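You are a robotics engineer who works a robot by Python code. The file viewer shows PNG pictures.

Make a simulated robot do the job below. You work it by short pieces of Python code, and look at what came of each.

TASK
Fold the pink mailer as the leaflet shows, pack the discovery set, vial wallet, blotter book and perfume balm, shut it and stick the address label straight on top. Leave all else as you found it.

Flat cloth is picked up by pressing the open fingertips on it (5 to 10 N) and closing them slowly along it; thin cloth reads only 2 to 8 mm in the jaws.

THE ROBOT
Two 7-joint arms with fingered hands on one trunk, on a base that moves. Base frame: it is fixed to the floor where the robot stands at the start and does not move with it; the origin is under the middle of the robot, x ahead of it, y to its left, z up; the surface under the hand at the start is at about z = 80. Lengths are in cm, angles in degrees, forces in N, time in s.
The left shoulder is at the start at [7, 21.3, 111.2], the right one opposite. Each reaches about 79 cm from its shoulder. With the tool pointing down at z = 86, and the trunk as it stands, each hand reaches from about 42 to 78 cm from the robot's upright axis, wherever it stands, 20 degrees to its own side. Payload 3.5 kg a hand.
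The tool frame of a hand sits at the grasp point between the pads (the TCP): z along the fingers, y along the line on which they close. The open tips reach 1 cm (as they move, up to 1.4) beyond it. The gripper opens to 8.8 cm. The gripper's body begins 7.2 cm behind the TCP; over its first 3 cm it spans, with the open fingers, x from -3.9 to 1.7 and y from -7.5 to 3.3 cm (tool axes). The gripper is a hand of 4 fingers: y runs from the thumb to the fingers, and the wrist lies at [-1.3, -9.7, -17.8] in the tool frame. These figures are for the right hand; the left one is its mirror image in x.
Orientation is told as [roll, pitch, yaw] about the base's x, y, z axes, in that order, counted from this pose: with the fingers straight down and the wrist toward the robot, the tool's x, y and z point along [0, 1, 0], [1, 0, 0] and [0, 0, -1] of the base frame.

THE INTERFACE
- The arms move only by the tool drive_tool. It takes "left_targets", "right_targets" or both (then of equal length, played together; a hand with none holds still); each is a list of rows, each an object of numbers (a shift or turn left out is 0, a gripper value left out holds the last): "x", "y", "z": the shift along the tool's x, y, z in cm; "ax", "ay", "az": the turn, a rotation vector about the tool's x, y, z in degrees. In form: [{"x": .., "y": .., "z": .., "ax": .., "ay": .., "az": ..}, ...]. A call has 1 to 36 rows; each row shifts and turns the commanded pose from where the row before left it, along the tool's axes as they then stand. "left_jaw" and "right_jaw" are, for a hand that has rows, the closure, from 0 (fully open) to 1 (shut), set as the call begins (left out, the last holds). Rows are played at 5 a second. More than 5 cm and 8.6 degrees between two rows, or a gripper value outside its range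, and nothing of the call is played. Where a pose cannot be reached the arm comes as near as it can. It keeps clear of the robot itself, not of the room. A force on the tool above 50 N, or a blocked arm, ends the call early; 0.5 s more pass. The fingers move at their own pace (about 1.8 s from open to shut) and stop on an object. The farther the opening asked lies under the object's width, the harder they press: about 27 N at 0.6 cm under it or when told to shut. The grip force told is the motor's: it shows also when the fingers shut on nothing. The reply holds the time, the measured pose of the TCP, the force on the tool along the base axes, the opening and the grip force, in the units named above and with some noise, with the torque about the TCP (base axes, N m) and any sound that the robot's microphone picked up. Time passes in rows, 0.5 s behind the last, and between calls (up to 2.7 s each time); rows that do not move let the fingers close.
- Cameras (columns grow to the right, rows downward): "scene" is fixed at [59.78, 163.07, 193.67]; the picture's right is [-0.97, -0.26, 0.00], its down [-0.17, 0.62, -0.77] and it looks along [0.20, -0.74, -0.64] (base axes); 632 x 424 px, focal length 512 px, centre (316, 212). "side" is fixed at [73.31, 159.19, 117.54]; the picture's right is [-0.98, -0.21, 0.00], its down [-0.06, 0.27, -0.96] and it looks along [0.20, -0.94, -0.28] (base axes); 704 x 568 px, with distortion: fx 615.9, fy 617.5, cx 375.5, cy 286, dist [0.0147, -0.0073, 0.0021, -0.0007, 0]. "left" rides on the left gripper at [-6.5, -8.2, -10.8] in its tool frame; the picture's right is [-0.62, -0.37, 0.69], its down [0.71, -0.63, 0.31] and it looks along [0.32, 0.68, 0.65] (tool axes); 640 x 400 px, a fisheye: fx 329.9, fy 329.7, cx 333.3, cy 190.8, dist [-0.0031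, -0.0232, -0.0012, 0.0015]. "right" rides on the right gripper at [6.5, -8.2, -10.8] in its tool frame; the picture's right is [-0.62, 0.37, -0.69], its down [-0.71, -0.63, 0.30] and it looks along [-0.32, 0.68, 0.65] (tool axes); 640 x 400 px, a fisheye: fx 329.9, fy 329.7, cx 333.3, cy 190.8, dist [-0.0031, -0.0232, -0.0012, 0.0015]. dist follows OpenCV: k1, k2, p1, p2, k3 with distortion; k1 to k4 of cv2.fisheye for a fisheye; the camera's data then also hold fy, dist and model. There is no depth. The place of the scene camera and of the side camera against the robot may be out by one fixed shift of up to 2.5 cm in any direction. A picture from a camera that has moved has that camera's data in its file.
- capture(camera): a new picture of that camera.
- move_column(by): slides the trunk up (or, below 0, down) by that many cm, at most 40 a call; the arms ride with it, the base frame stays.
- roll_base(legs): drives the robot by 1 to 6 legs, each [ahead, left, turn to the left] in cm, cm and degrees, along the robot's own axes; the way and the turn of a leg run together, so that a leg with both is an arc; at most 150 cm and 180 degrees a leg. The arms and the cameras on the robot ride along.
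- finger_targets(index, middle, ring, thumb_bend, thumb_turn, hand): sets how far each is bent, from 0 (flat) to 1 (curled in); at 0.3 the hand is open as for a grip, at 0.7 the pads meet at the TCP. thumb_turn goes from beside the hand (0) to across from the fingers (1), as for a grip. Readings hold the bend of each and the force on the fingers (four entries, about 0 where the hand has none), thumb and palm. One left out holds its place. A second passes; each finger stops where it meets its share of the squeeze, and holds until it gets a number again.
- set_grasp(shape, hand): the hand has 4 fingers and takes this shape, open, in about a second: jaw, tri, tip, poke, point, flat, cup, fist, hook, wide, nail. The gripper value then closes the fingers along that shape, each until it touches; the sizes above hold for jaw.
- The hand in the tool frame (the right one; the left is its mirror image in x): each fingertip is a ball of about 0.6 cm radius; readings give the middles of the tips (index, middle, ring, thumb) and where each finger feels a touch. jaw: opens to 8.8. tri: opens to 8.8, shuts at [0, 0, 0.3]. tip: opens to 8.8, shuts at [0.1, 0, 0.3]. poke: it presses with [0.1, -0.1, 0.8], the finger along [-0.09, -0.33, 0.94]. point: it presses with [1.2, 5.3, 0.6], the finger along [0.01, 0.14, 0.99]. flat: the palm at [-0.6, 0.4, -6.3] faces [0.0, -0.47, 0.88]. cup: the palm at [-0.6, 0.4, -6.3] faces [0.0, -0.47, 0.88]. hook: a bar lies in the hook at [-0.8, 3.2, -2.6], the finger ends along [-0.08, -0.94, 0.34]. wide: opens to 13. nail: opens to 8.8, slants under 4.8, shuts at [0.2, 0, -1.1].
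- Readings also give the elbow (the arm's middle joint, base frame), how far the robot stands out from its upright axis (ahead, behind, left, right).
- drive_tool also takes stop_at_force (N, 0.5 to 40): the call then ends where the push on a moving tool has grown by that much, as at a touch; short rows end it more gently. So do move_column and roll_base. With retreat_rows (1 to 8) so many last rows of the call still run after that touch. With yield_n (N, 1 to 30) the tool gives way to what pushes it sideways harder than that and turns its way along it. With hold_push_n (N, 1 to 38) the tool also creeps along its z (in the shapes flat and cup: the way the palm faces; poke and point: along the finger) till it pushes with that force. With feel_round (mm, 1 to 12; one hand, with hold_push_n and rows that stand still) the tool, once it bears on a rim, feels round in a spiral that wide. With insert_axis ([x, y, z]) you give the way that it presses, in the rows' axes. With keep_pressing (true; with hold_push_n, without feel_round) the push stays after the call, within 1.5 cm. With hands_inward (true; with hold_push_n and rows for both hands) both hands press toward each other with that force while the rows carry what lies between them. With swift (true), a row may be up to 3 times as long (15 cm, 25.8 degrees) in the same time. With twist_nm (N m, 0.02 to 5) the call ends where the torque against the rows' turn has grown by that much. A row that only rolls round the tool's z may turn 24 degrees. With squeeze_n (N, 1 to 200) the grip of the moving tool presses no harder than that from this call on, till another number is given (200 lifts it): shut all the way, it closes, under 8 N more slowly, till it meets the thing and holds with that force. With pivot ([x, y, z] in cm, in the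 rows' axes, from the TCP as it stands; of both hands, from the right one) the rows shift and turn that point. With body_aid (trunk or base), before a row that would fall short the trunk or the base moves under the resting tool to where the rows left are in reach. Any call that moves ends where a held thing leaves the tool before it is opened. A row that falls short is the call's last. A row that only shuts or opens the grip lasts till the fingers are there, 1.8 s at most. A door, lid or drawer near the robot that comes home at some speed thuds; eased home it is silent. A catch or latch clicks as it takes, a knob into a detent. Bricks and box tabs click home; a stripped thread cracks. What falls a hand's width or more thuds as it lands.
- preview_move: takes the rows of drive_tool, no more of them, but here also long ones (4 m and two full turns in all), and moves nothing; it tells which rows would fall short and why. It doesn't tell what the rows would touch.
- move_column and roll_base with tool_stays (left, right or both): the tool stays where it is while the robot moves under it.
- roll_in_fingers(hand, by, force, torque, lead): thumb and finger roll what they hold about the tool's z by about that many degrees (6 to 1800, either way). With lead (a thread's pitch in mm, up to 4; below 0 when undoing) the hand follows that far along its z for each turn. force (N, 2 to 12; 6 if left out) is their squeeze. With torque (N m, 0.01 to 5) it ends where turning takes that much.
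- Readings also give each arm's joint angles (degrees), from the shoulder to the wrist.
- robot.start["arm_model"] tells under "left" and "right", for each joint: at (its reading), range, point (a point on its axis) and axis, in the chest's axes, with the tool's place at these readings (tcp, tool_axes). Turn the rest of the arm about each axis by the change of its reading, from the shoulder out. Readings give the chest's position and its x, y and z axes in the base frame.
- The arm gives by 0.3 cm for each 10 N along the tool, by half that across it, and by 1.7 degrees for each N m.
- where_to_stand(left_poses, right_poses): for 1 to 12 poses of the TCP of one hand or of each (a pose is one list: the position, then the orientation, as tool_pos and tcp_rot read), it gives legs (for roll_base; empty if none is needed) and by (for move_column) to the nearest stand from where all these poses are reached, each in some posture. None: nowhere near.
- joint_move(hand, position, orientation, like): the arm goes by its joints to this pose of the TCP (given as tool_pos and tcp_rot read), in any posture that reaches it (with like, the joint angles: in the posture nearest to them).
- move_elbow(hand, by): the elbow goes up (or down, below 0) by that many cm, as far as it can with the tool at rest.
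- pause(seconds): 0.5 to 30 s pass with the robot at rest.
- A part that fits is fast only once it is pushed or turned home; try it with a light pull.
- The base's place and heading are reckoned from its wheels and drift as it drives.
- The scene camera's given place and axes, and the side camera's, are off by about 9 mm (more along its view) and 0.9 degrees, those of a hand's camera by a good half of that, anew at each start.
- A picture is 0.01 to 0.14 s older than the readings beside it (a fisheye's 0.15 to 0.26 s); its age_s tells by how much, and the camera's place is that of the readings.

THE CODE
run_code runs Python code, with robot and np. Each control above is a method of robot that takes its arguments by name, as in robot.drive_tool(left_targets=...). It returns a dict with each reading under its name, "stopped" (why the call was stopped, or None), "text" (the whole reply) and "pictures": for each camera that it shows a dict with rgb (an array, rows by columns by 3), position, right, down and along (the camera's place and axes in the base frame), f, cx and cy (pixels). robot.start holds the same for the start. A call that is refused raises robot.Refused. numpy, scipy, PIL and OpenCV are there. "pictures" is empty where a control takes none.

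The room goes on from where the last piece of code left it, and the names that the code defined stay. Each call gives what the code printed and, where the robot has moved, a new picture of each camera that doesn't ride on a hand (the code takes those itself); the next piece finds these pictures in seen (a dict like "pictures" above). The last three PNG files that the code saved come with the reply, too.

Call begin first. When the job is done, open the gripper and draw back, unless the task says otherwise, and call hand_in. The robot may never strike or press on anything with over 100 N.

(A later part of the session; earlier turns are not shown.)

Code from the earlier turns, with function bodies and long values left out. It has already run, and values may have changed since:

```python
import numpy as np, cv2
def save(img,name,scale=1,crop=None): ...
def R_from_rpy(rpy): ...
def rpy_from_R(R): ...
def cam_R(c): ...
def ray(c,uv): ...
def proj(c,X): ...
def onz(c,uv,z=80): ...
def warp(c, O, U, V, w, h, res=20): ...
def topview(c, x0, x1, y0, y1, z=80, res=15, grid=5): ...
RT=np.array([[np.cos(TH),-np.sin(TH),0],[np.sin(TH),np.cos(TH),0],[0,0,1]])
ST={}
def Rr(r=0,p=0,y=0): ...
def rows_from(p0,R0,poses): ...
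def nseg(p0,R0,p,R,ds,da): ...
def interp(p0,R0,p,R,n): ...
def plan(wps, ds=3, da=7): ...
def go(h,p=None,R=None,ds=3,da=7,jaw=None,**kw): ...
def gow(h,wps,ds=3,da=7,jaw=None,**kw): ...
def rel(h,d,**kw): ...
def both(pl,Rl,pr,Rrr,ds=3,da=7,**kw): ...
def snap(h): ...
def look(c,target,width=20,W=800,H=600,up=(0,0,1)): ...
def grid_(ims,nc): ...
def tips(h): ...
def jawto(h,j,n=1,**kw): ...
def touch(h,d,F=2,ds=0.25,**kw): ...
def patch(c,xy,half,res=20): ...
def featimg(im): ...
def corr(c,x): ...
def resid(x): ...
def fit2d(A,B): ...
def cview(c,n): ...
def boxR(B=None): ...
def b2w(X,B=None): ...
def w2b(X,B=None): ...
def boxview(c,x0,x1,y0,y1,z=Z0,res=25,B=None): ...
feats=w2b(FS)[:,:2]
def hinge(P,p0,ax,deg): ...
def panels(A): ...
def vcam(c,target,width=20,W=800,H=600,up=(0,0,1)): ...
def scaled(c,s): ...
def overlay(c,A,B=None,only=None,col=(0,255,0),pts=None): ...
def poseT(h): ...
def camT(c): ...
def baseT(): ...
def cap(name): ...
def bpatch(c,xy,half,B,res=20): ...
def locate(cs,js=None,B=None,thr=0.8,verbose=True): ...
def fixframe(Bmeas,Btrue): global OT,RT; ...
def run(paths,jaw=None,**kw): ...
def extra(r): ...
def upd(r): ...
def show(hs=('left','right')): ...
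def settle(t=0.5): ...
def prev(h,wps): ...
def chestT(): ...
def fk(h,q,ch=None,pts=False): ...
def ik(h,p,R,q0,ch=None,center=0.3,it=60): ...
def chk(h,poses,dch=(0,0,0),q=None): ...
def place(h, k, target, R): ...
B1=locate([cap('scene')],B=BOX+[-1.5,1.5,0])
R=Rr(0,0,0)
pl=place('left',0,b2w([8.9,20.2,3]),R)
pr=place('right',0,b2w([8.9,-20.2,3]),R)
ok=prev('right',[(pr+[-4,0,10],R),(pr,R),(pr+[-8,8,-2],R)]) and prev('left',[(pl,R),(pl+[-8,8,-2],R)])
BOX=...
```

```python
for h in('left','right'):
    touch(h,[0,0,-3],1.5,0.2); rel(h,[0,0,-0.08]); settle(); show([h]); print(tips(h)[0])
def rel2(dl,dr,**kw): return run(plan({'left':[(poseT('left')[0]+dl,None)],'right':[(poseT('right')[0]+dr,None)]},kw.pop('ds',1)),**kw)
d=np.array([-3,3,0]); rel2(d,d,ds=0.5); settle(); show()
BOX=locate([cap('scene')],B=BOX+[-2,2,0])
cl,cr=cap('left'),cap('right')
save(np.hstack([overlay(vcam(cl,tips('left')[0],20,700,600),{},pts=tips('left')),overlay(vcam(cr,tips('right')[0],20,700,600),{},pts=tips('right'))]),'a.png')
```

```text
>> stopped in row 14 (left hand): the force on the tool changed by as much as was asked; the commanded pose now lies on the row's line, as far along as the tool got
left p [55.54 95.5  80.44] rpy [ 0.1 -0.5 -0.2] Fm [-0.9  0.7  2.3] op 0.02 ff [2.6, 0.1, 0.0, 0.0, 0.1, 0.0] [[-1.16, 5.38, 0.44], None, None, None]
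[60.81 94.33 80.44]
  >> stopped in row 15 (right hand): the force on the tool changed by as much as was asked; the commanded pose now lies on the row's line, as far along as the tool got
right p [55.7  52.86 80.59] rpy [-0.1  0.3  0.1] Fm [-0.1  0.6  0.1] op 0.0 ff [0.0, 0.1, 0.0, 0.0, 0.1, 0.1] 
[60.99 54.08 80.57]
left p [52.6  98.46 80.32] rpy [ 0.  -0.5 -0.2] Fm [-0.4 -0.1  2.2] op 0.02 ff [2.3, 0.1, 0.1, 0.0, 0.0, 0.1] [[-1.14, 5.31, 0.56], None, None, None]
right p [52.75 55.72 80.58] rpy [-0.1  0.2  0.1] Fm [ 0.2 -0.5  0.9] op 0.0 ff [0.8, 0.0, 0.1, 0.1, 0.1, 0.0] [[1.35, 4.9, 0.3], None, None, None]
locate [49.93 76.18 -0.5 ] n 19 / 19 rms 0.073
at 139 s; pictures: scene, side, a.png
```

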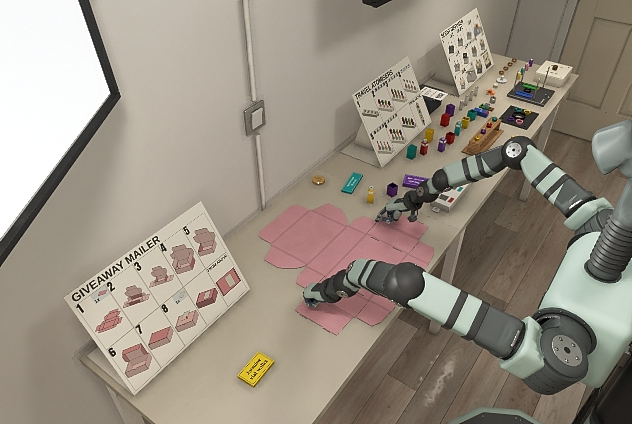

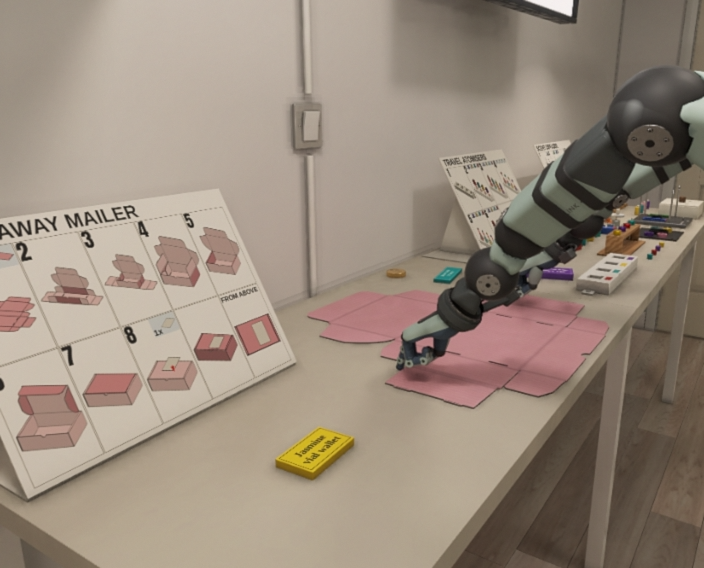

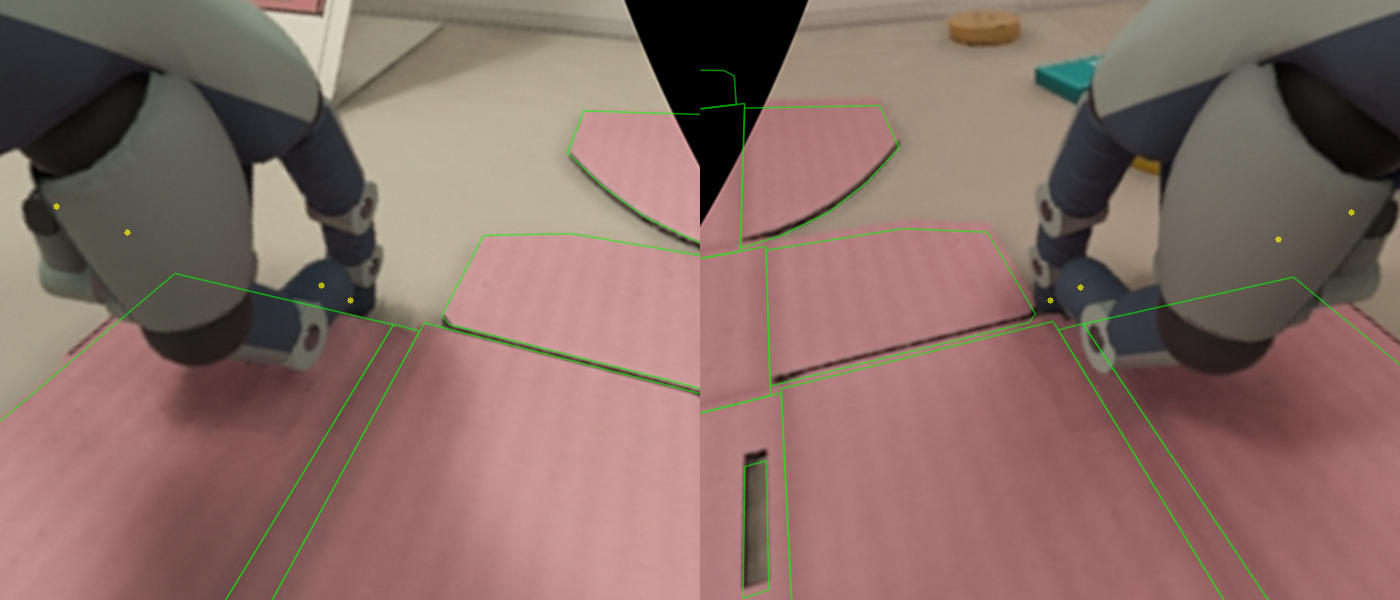

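```python
d=np.r_[np.array([44.7,82])-BOX[:2],0]; rel2(d+[0.1,0,0],d+[0,0,-0.08],ds=0.5); settle(); show()
BOX=locate([cap('scene')],B=BOX+d)
rel2(np.array([1,0.5,8]),np.array([1,-0.5,8]),ds=2); settle()
cl,cr=cap('left'),cap('right'); BOX=locate([cl,cr,cap('scene')])
def fixed(A,target=(0,0,5),width=50,names=('scene','side'),W=800,H=640):
    return np.hstack([overlay(vcam(cap(n),b2w(target),width,W,H),A) if A is not None else look(cap(n),b2w(target),width,W,H) for n in names])
save(fixed({},width=70),'a.png')
```

```text
left p [ 47.65 104.33  80.49] rpy [ 0.  -0.5 -0.2] Fm [ 0.6 -0.4  1.7] op 0.02 ff [1.9, 0.1, 0.0, 0.0, 0.0, 0.0] [[-1.14, 5.23, 0.44], None, None, None]
right p [47.51 61.53 80.39] rpy [0.1 0.  0.2] Fm [ 1.  -0.9  1.8] op 8.06 ff [2.3, 0.1, 0.1, 0.0, 0.1, 0.0] [[1.31, 5.3, 0.39], None, None, None]
locate [44.74 82.2  -0.99] n 17 / 17 rms 0.082
locate [44.63 82.18 -1.24] n 32 / 33 rms 0.113
at 145 s; pictures: scene, side, a.png
```

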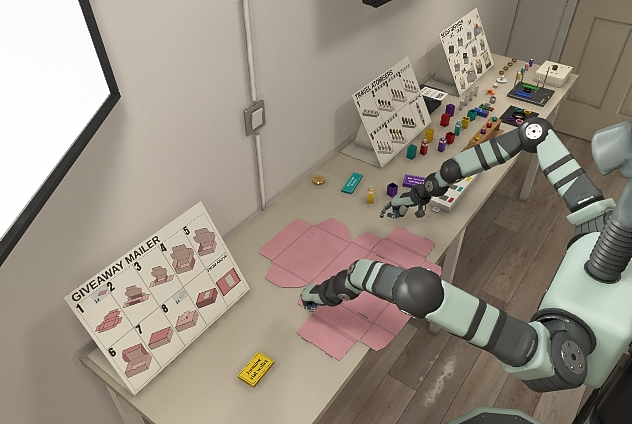

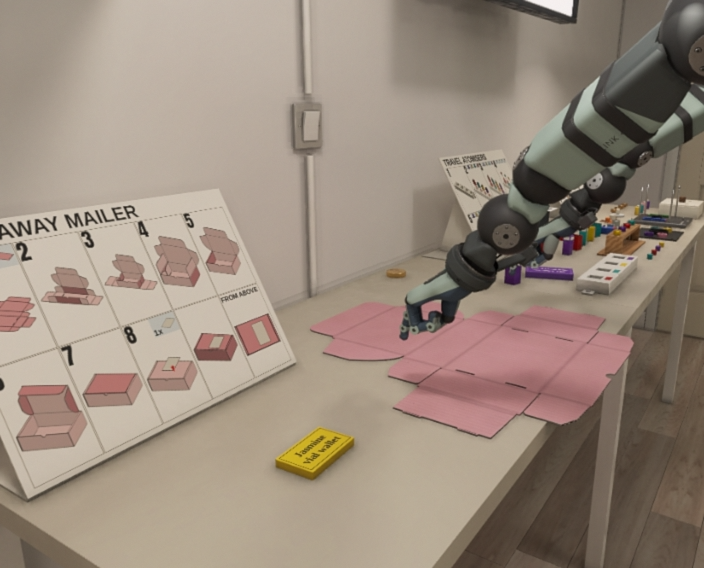

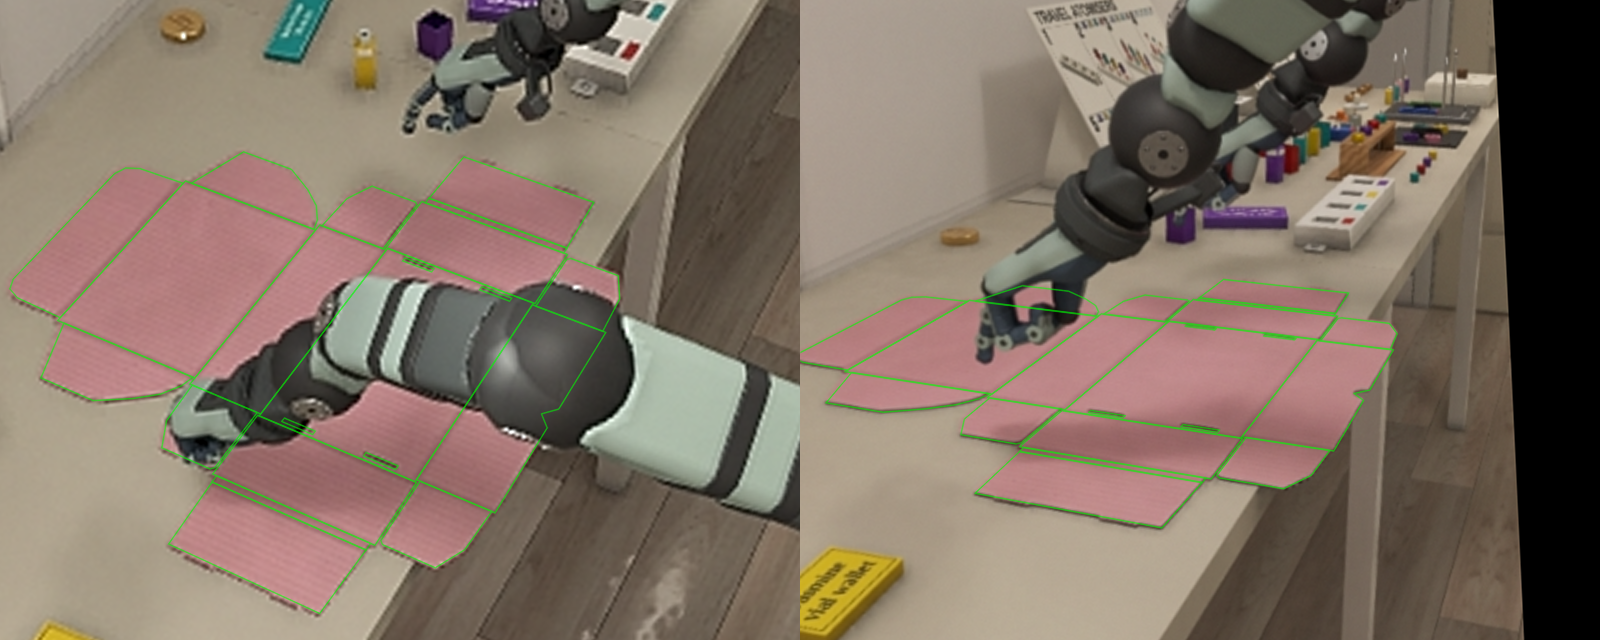

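```python
def Rb(r=0,p=0,y=0): return boxR()@Rr(r,p,y)
upd(robot.set_grasp(shape='jaw',hand='left'))
Rl=Rb(0,-1.2,-70); pl=b2w([2,4,3])
def fwall(th,Y,rho=5.7,off=0.65):
    t=np.radians(th); return b2w([-7.65-rho*np.cos(t)-off*np.sin(t),Y,0.1+rho*np.sin(t)-off*np.cos(t)])
Rq=Rb(0,-50,25)
chk('left',[(pl,Rl)])
st=b2w([-13.4,-5,-2.6]); pre=b2w([-18,-7,-2.6]); hi=b2w([-18,-10,9])
chk('right',[(place('right',0,q,Rq),Rq) for q in [hi,pre,st,fwall(45,-5),fwall(90,-5),fwall(130,-5)]])
prev('left',[(pl+[0,0,5],Rl),(pl,Rl)])
prev('right',[(place('right',0,q,Rq),Rq) for q in [hi,pre,st,fwall(45,-5),fwall(90,-5),fwall(130,-5)]])
```

```text
l [46.7 86.1 83. ] [  0.  -1. -71.] q [108.  11.  31.  71.  -5. -28. -72.] err 0.0 marg 34 elb [ 24. 108. 118.] wr [ 45.  96. 101.]
r [23.8 70.1 85. ] [  0. -50.  24.] q [  18.   61.   81.  142.  -69.    9. -167.] err 0.0 marg 2 elb [ 0. 36. 95.] wr [ 6. 61. 89.]
r [23.9 73.1 73.4] [  0. -50.  24.] q [   8.   46.   90.  114.  -65.    1. -157.] err 0.0 marg 15 elb [-2. 42. 89.] wr [ 6. 64. 77.]
r [28.5 75.  73.4] [  0. -50.  24.] q [  14.   42.   92.  109.  -60.    6. -154.] err 0.0 marg 18 elb [ 1. 43. 88.] wr [11. 66. 77.]
r [29.8 75.  79.7] [  0. -50.  24.] q [  20.   46.   91.  122.  -60.   15. -159.] err 0.0 marg 13 elb [ 3. 41. 90.] wr [12. 66. 84.]
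r [33.6 74.9 81.8] [  0. -50.  24.] q [  28.   47.   91.  122.  -56.   21. -153.] err 0.0 marg 19 elb [ 6. 41. 91.] wr [16. 66. 86.]
r [37.4 74.8 80.9] [  0. -50.  24.] q [  34.   45.   91.  114.  -51.   22. -144.] err 0.0 marg 28 elb [ 8. 42. 92.] wr [20. 66. 85.]
PREV every row is in reach
PREV every row is in reach
at 147 s; pictures: scene, side
```

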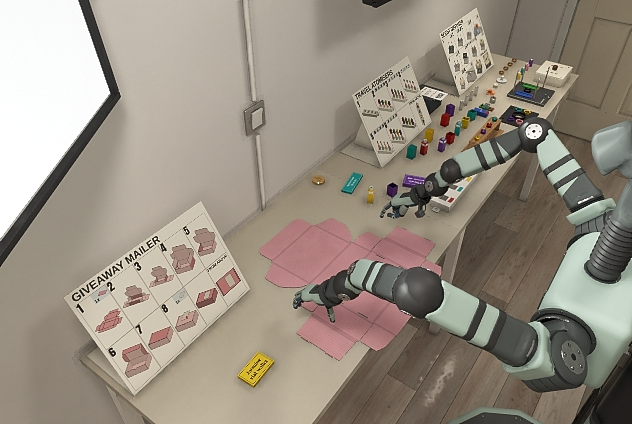

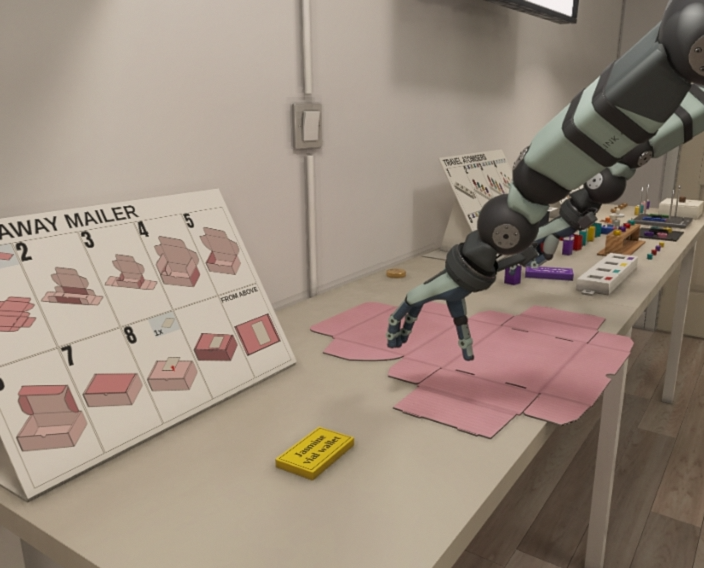

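```python
gow('right',[(place('right',0,hi+[6,-4,8],Rq),Rq),(place('right',0,hi,Rq),Rq)])
gow('left',[(pl+[0,0,5],Rl),(pl,Rl)])
def hold(h,F=10):
    touch(h,[0,0,-3.5],2,0.2)
    r=upd(robot.drive_tool(**{h+'_targets':[dict(x=0)]*6},hold_push_n=F,keep_pressing=True)); extra(r); show([h])
hold('left',10)
gow('right',[(place('right',0,q,Rq),Rq) for q in [pre,st]],ds=1.5,stop_at_force=4); settle(); show()
print(w2b(tips('right')), ST['right_joint angles'])
cl,cr=cap('left'),cap('right')
save(np.hstack([overlay(scaled(cl,1.25),{},pts=tips('right')),overlay(scaled(cr,1.25),{},pts=tips('right'))]),'a.png')
```

```text
>> right hand out of reach, approached as far as the arm can: row 7 (row 7: joint 4 at its end (1 is at the shoulder); short by 0.4 cm and 1.0 degrees)
  >> stopped in row 12 (left hand): the force on the tool changed by as much as was asked; the commanded pose now lies on the row's line, as far along as the tool got
left p [46.77 86.12 81.04] rpy [  0.3  -1.9 -71. ] Fm [-1.4  1.6  8.8] op 7.85 ff [0.0, 7.6, 0.0, 0.1, 3.7, 0.1] [None, [0.74, 5.36, 0.98], None, [-0.2, -5.53, 0.62]]
left p [46.79 85.96 81.08] rpy [  0.3  -1.5 -71. ] Fm [-0.2  0.3  9.7] op 7.78 ff [0.0, 4.2, 0.0, 0.0, 5.4, 0.0] [None, [0.76, 5.17, 0.87], None, [-0.26, -5.29, 0.7]]
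right p [28.48 74.99 73.56] rpy [ -0.3 -49.8  23.8] Fm [ 0.  -0.2  0. ] op 8.06 ff [0.1, 0.0, 0.0, 0.1, 0.0, 0.0] 
[[-13.44  -4.98  -2.49]
 [-19.35  -9.95  -3.73]
 [-19.23 -11.29  -3.65]
 [-16.73  -6.16  -2.98]] [23.3, 40.9, 78.5, 107.7, -68.6, 9.8, -150.5]
at 172 s; pictures: scene, side, a.png
```

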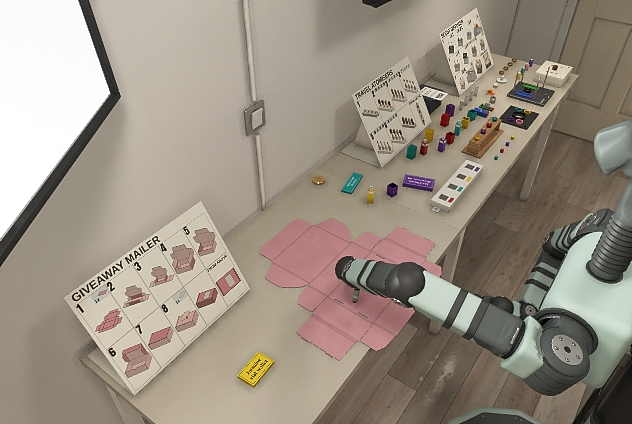

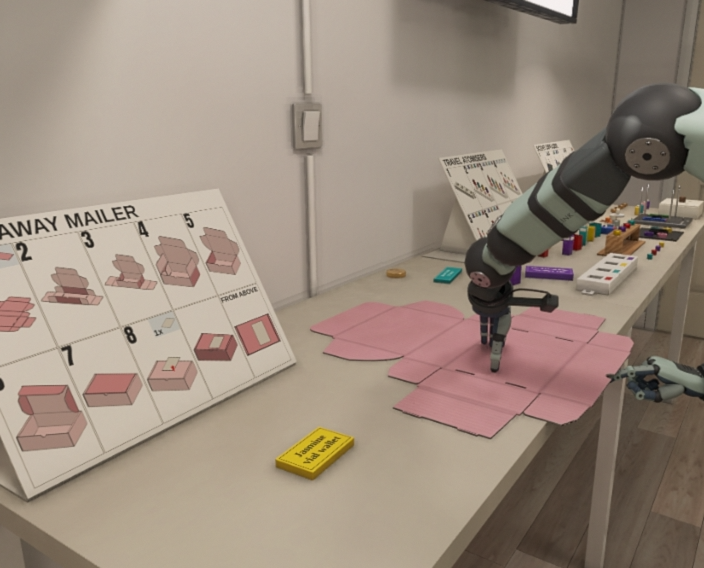

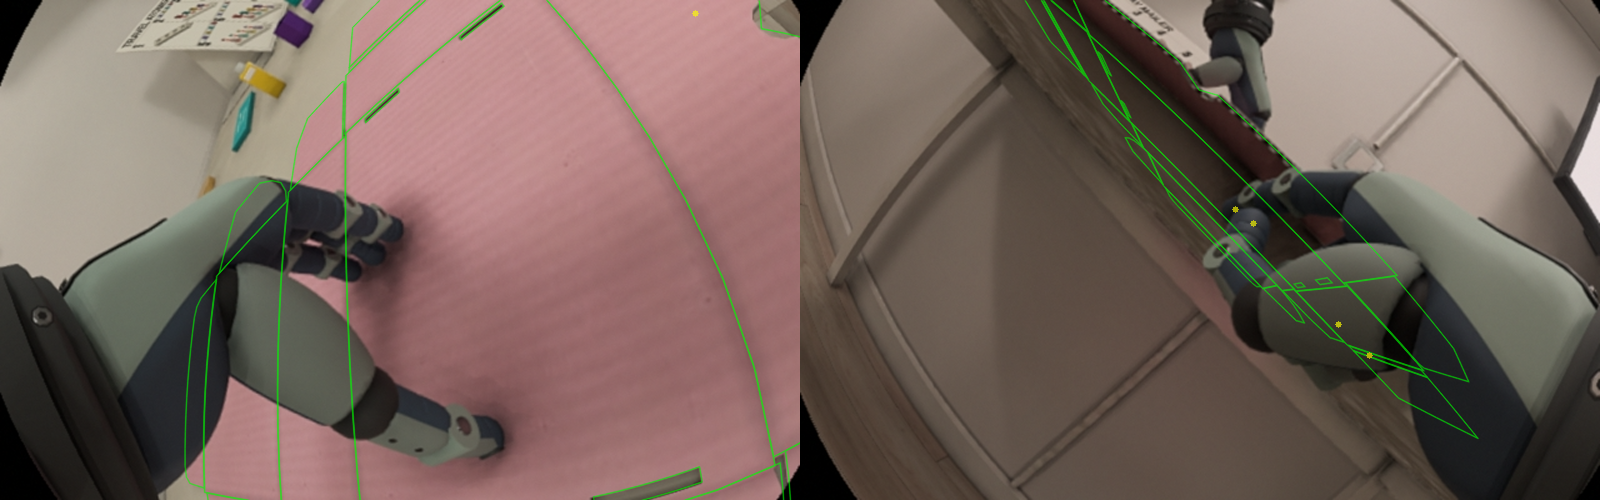

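```python
def Fm(h): return (RT.T@np.array(ST.get(h+'_mean force',ST[h+'_ft_force'])))
def fstep(ths,Y=-5,Rq=Rq,h='right',rho=5.7):
    for th in ths:
        r=go(h,place(h,0,fwall(th,Y,rho),Rq),Rq,ds=0.6); settle()
        print(th,w2b(tips(h)[0]),'F',Fm(h).round(2),'ff',ST[h+'_finger forces'],ST.get(h+'_touch',[None])[0])
        if r['stopped'] or np.linalg.norm(Fm(h))>12: break
fstep([-10,0,10,20,30,45,60])
save(fixed(dict(front=60),target=(-5,0,3),width=45),'a.png')
fstep([55,50,45,40,35,30,25,20])
save(fixed(dict(front=30),target=(-5,0,3),width=45),'b.png')
```

```text
-10 [-12.95  -4.95  -1.48] F [-0.47 -0.34 -1.31] ff [1.0, 0.0, 0.0, 0.1, 0.0, 0.0] [1.03, 5.29, -2.94]
0 [-13.45  -5.23  -0.67] F [-0.25  0.77 -1.73] ff [2.0, 0.1, 0.1, 0.1, 0.0, 0.0] [1.09, 5.42, -2.32]
10 [-13.37  -4.91   0.34] F [-1.87 -1.55 -3.54] ff [3.4, 0.0, 0.0, 0.1, 0.0, 0.0] [0.94, 5.39, -2.3]
20 [-12.93  -4.87   1.38] F [-0.51 -0.   -3.86] ff [3.8, 0.1, 0.1, 0.1, 0.0, 0.0] [1.0, 5.54, -2.15]
30 [-13.06  -5.11   2.33] F [-0.11  0.15 -3.94] ff [3.4, 0.0, 0.0, 0.1, 0.0, 0.0] [0.99, 5.6, -1.91]
45 [-12.08  -5.15   3.66] F [-2.14 -1.65 -4.04] ff [4.6, 0.0, 0.1, 0.0, 0.1, 0.0] [1.06, 5.73, -1.48]
60 [-11.2   -5.01   4.78] F [-4.05 -2.   -3.79] ff [5.2, 0.1, 0.1, 0.1, 0.1, 0.1] [0.91, 5.71, -0.22]
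55 [-11.55  -4.88   4.28] F [-2.06 -1.31 -3.06] ff [3.7, 0.1, 0.0, 0.1, 0.1, 0.0] [0.88, 5.8, -0.25]
50 [-11.6   -4.76   4.25] F [-0.95  0.02 -3.48] ff [3.3, 0.0, 0.0, 0.0, 0.0, 0.0] [0.88, 5.92, -0.29]
45 [-12.09  -5.3    3.65] F [-1.14 -0.53 -2.72] ff [3.1, 0.0, 0.0, 0.1, 0.0, 0.0] [0.89, 5.79, -0.29]
40 [-12.4   -4.95   3.23] F [-0.83 -0.24 -2.54] ff [2.6, 0.0, 0.0, 0.0, 0.0, 0.0] [0.91, 5.89, -0.35]
35 [-12.92  -4.99   3.03] F [-0.15 -0.19 -1.52] ff [1.4, 0.1, 0.1, 0.0, 0.0, 0.0] [0.84, 5.91, -0.34]
30 [-12.79  -4.81   2.41] F [-0.98 -0.32 -0.29] ff [0.9, 0.0, 0.1, 0.0, 0.0, 0.0] [0.86, 5.91, -0.31]
25 [-13.08  -5.15   1.98] F [-0.21 -0.15  0.11] ff [0.0, 0.1, 0.0, 0.1, 0.1, 0.0] None
20 [-13.29  -5.15   1.46] F [ 0.23 -0.03  0.38] ff [0.0, 0.0, 0.0, 0.1, 0.0, 0.0] None
at 200 s; pictures: scene, side, a.png, b.png
```

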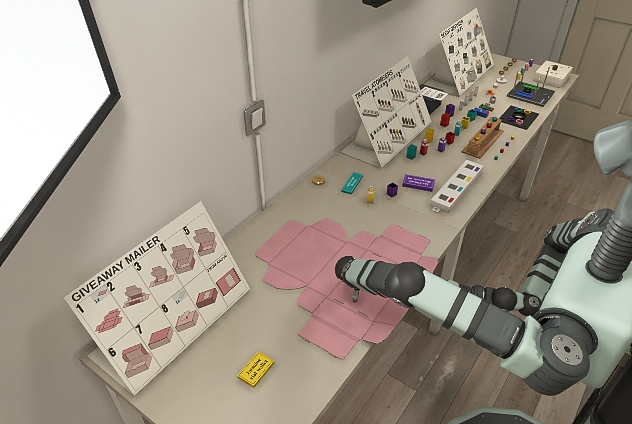

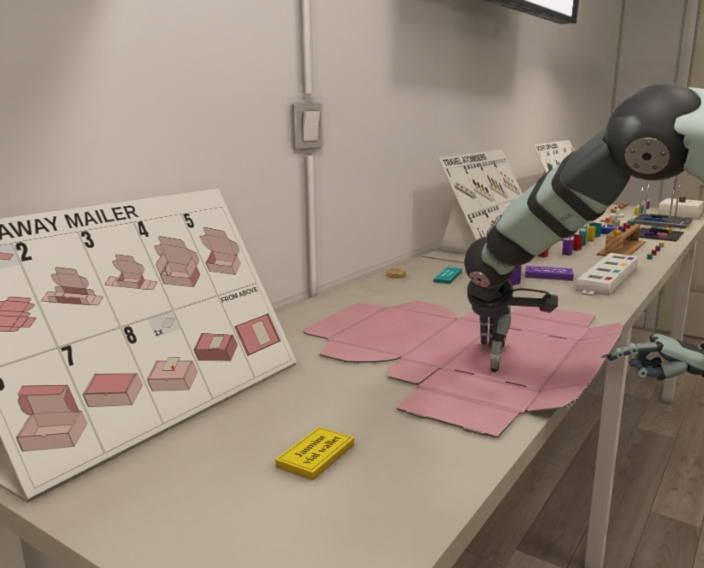

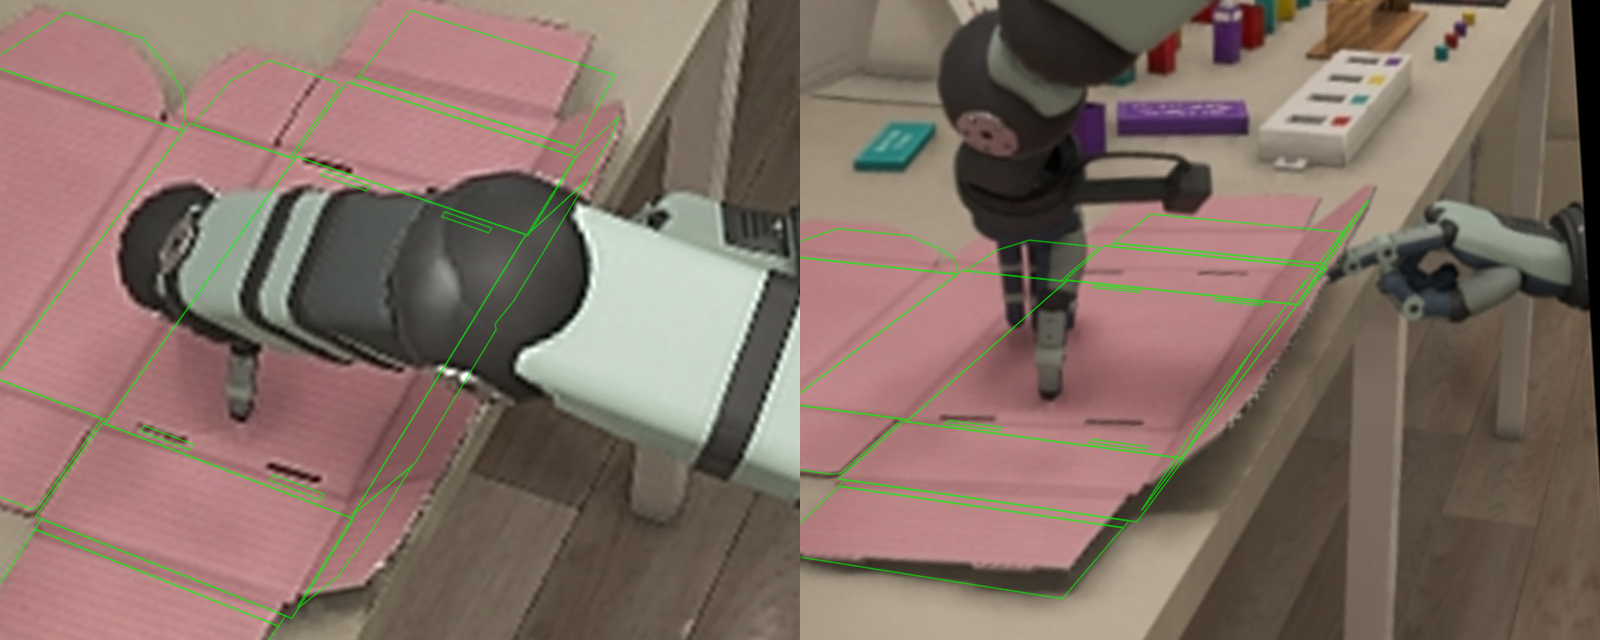

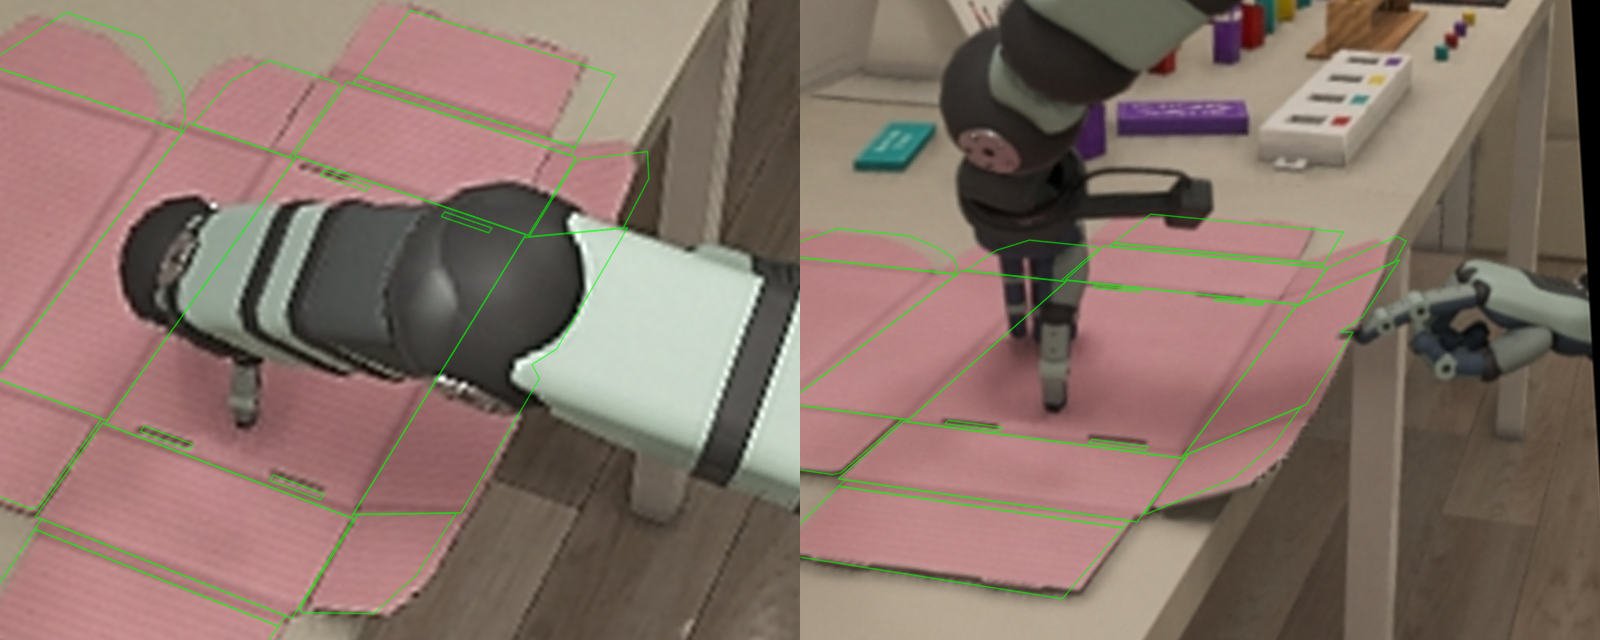

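```python
rel('left',[0,0,4])
Rl=Rb(0,-1.2,-82); go('left',b2w([-0.6,2.5,4]),Rl); settle()
notfront=[j for j in range(len(feats)) if feats[j,0]>-10]
BOX=locate([cap('scene')],js=notfront,B=BOX+[0.7,0,2.5]); BOX=locate([cap('scene'),cap('left')],js=notfront)
Rl=Rb(0,-1.2,-85); go('left',b2w([-0.8,2.0,3]),Rl)
def hold(h,F=14):
    touch(h,[0,0,-3.5],2,0.2)
    r=upd(robot.drive_tool(**{h+'_targets':[dict(x=0)]*8},hold_push_n=F)); extra(r); settle(); show([h])
hold('left',15)
Rq=Rb(0,-50,22)
go('right',place('right',0,fwall(12,-2.5),Rq),Rq,ds=1)
fstep([30,45,60,75,90],Y=-2.5,Rq=Rq); show()
save(fixed(dict(front=90),target=(-5,0,3),width=45),'a.png')
```

```text
locate [45.38 82.03  1.75] n 17 / 18 rms 0.078
locate [45.36 82.04  1.68] n 20 / 23 rms 0.084
  >> stopped in row 11 (left hand): the force on the tool changed by as much as was asked; the commanded pose now lies on the row's line, as far along as the tool got
left p [44.6  84.15 81.05] rpy [  0.5  -1.9 -83.5] Fm [-2.4  5.  16.4] op 7.98 ff [0.1, 10.0, 0.0, 0.0, 7.1, 0.1] [None, [0.78, 5.33, 1.0], None, [-0.16, -5.48, 0.61]]
30 [-13.    -2.48   2.15] F [-0.39  0.12 -1.8 ] ff [1.7, 0.1, 0.0, 0.1, 0.1, 0.0] [0.99, 5.54, -1.45]
45 [-12.16  -2.65   3.66] F [-1.42 -0.8  -4.35] ff [4.0, 0.0, 0.1, 0.0, 0.0, 0.0] [0.94, 5.85, -0.3]
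60 [-11.09  -2.34   5.1 ] F [-3.15 -1.09 -3.49] ff [4.2, 0.1, 0.0, 0.0, 0.0, 0.0] [0.92, 5.98, 0.23]
75 [-9.94 -2.55  5.47] F [-3.85  1.26  0.02] ff [3.2, 0.1, 0.0, 0.0, 0.0, 0.0] [0.86, 6.01, 0.34]
90 [-8.25 -2.73  5.57] F [-3.52  1.01  0.8 ] ff [3.3, 0.0, 0.1, 0.1, 0.0, 0.0] [0.8, 5.8, 0.43]
left p [44.65 83.8  81.12] rpy [  0.5  -1.9 -83.4] Fm [ 0.5  1.  15.3] op 7.81 ff [0.0, 8.4, 0.1, 0.0, 6.9, 0.0] [None, [0.67, 5.31, 0.9], None, [-0.35, -5.59, 0.6]]
right p [34.57 76.76 81.54] rpy [ -0.  -50.4  23.7] Fm [-3.5  1.   0.8] op 8.07 ff [3.3, 0.0, 0.1, 0.1, 0.0, 0.0] [[0.8, 5.8, 0.43], None, None, None]
at 224 s; pictures: scene, side, a.png
```

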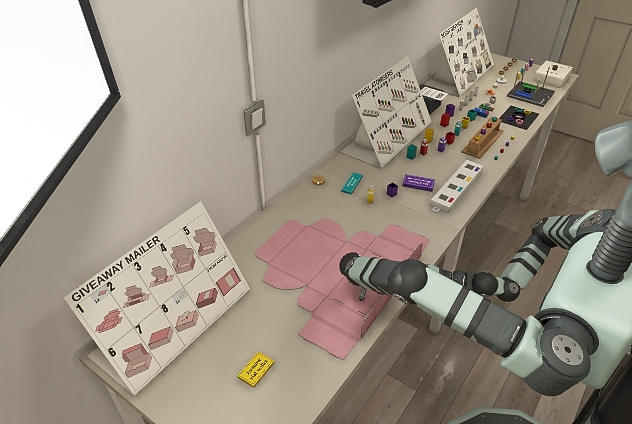

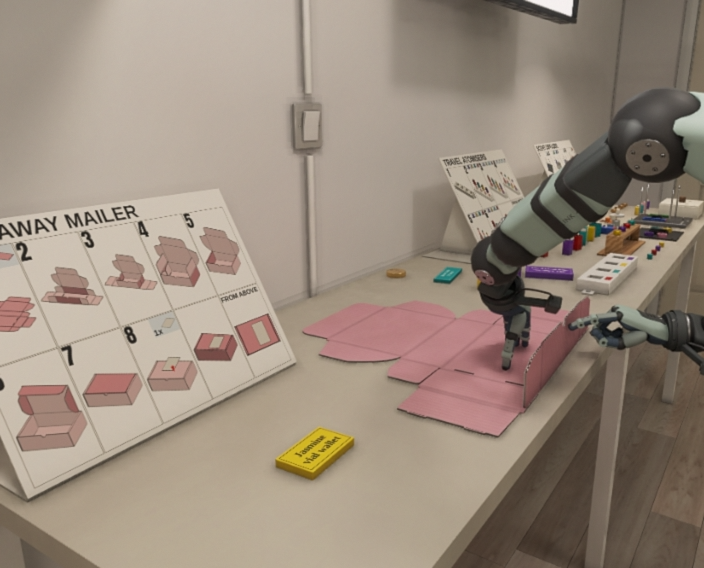

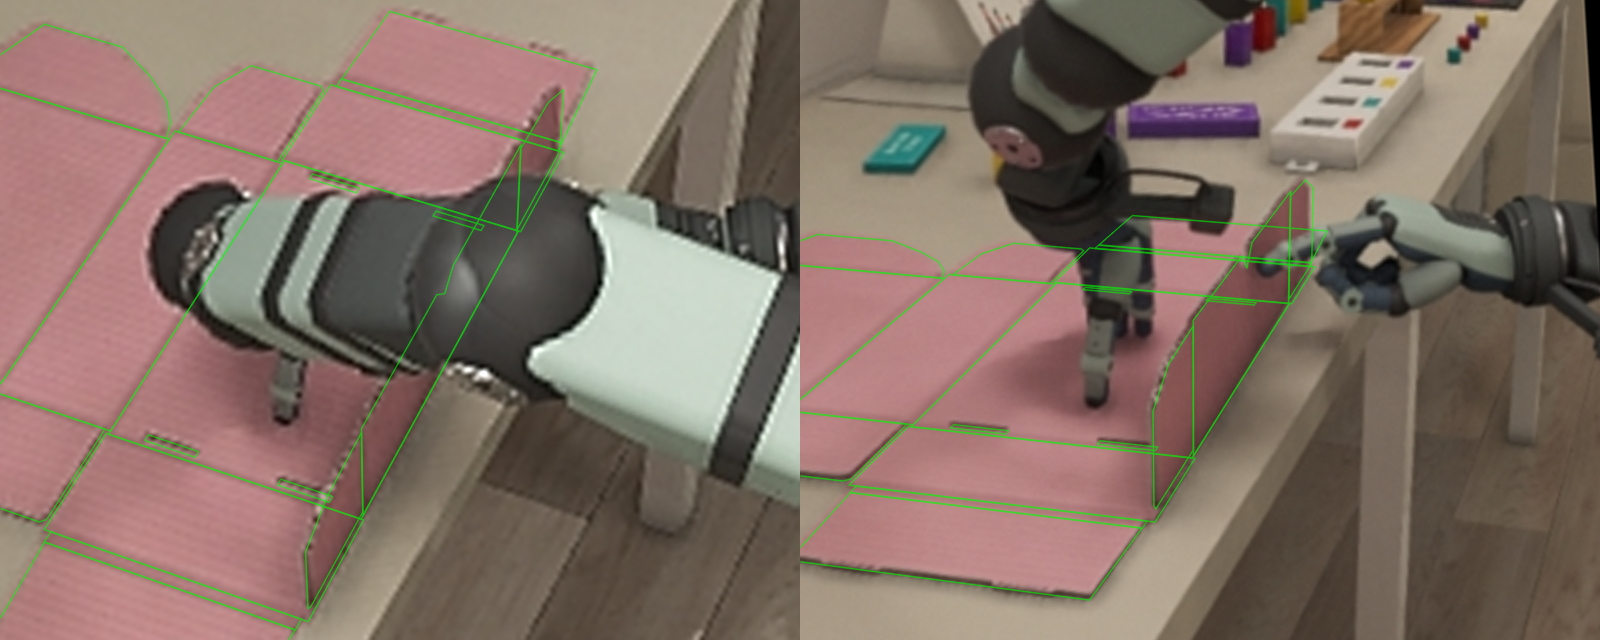

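```python
fstep([100,112],Y=-2.5,Rq=Rq)
fstep([100,92,86,80,74,66],Y=-2.5,Rq=Rq)
save(fixed(dict(front=85),target=(-7,5,3),width=30),'a.png')
```

```text
100 [-7.1  -2.56  5.9 ] F [-2.98 -0.62 -0.21] ff [2.3, 0.0, 0.1, 0.1, 0.0, 0.0] [0.88, 5.93, 0.4]
112 [-6.24 -2.42  5.67] F [-2.48 -1.18  1.47] ff [3.1, 0.0, 0.0, 0.1, 0.0, 0.0] [0.95, 5.91, 0.4]
100 [-7.31 -2.45  5.71] F [-1.86  0.23  0.69] ff [2.0, 0.0, 0.0, 0.0, 0.0, 0.0] [0.81, 5.81, 0.37]
92 [-8.04 -2.5   5.75] F [-1.14 -0.52  0.11] ff [1.2, 0.0, 0.0, 0.0, 0.0, 0.0] [0.92, 5.73, 0.52]
86 [-8.51 -2.54  5.85] F [-1.02  0.6  -0.01] ff [1.2, 0.0, 0.1, 0.1, 0.1, 0.1] [0.89, 5.77, 0.46]
80 [-9.32 -2.61  5.56] F [-0.26  0.2   0.03] ff [0.1, 0.0, 0.0, 0.0, 0.1, 0.0] None
74 [-9.69 -2.47  5.42] F [ 0.1  -0.06  0.3 ] ff [0.0, 0.1, 0.0, 0.0, 0.0, 0.0] None
66 [-10.78  -2.52   5.06] F [ 0.04 -0.02  0.04] ff [0.0, 0.0, 0.0, 0.0, 0.0, 0.1] None
at 239 s; pictures: scene, side, a.png
```

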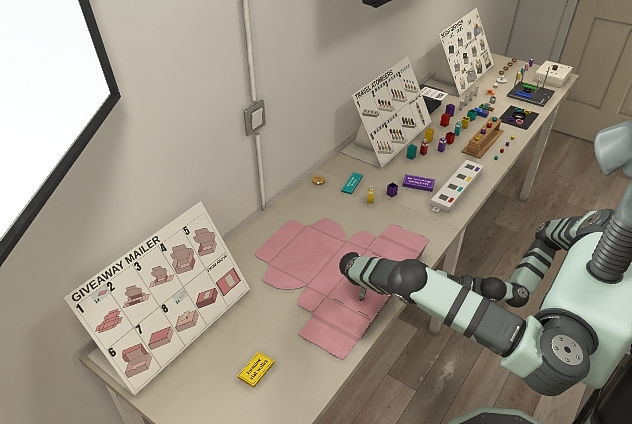

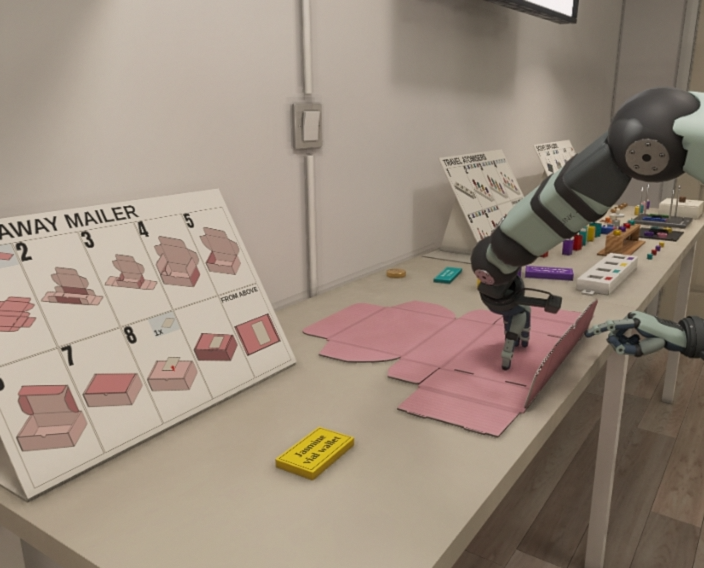

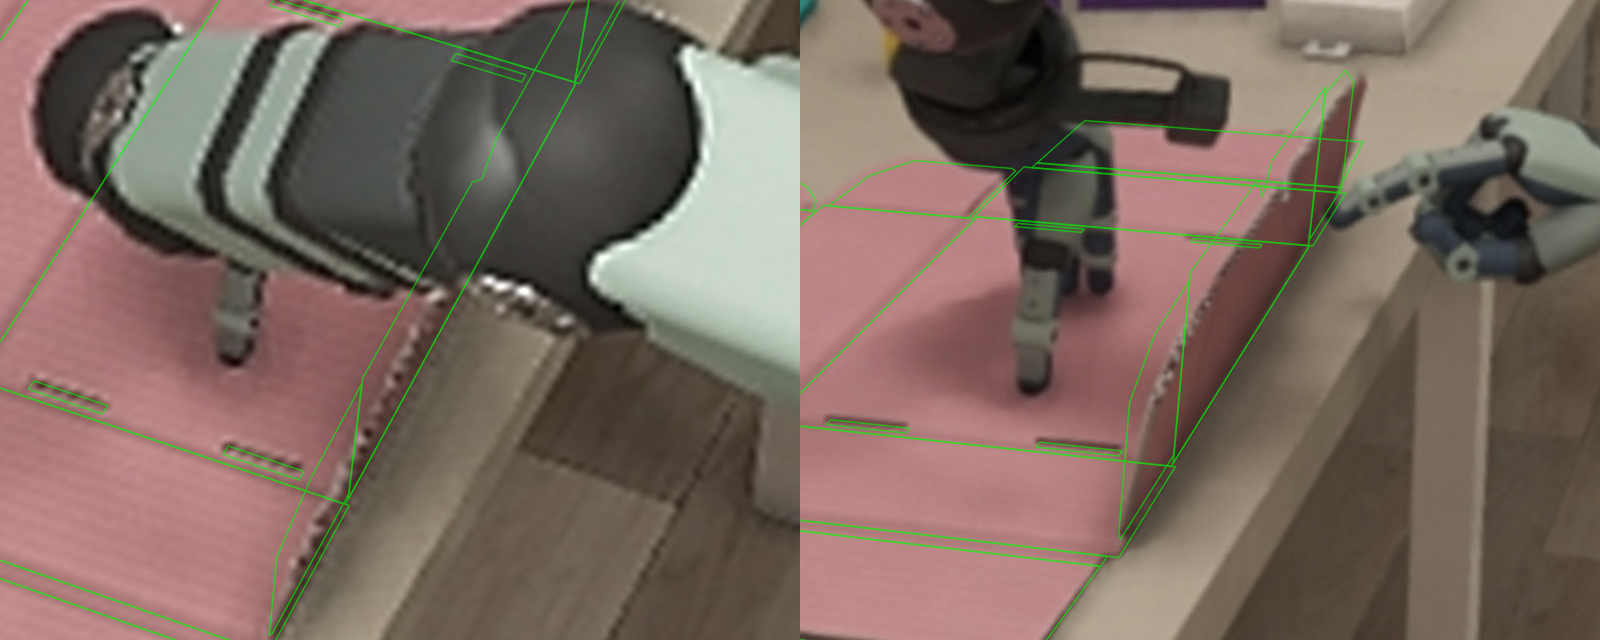

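```python
rel('left',[0,0,1.5]); go('left',b2w([2.0,1.0,2.5]),Rl); hold('left',14)
gow('right',[(place('right',0,fwall(t,-2.5),Rq),Rq) for t in (80,95,110)],ds=0.7)
fstep([120,127],Y=-2.5,Rq=Rq); settle(1.5)
gow('right',[(place('right',0,fwall(t,-2.5),Rq),Rq) for t in (110,95,80,65)],ds=0.7)
rel('left',[0,0,12],ds=2); 
run(plan({'left':[(b2w([2,22,18]),Rb(0,0,-80))],'right':[(b2w([-14,-20,10]),Rb(0,-20,50))]})); settle()
cl,cr=cap('left'),cap('right'); BOX=locate([cap('scene'),cl,cr],js=notfront)
def multi(c,key,vals,A={},only=None):
    cols=[(0,255,0),(0,200,255),(255,255,0),(255,0,255),(255,255,255)]
    d=dict(c)
    for v,col in zip(vals,cols): d['rgb']=overlay(d,{**A,key:v},only=only or [key],col=col)
    return d['rgb']
save(np.hstack([multi(vcam(cl,b2w([-7,5,4]),30,800,700),'front',[85,90,95],only=['front','efL','efR']),multi(vcam(cap('side'),b2w([-7,10,4]),20,800,700),'front',[90],only=['front','efL','efR'])]),'a.png')
```

```text
>> stopped in row 9 (left hand): the force on the tool changed by as much as was asked; the commanded pose now lies on the row's line, as far along as the tool got
left p [47.51 82.91 80.94] rpy [  0.5  -2.2 -83.2] Fm [-3.5  3.3 15.3] op 8.08 ff [0.0, 10.8, 0.0, 0.0, 3.8, 0.1] [None, [0.69, 5.34, 1.07], None, [-0.01, -5.11, 0.58]]
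120 [-5.3  -2.51  5.54] F [-3.54  1.04  0.17] ff [3.9, 0.0, 0.0, 0.0, 0.1, 0.0] [0.89, 5.78, 0.42]
127 [-4.66 -2.54  5.04] F [-3.43  1.07  0.57] ff [4.3, 0.1, 0.1, 0.0, 0.1, 0.0] [0.94, 5.84, 0.41]
locate [45.47 81.84  2.21] n 25 / 36 rms 0.135
at 263 s; pictures: scene, side, a.png
```

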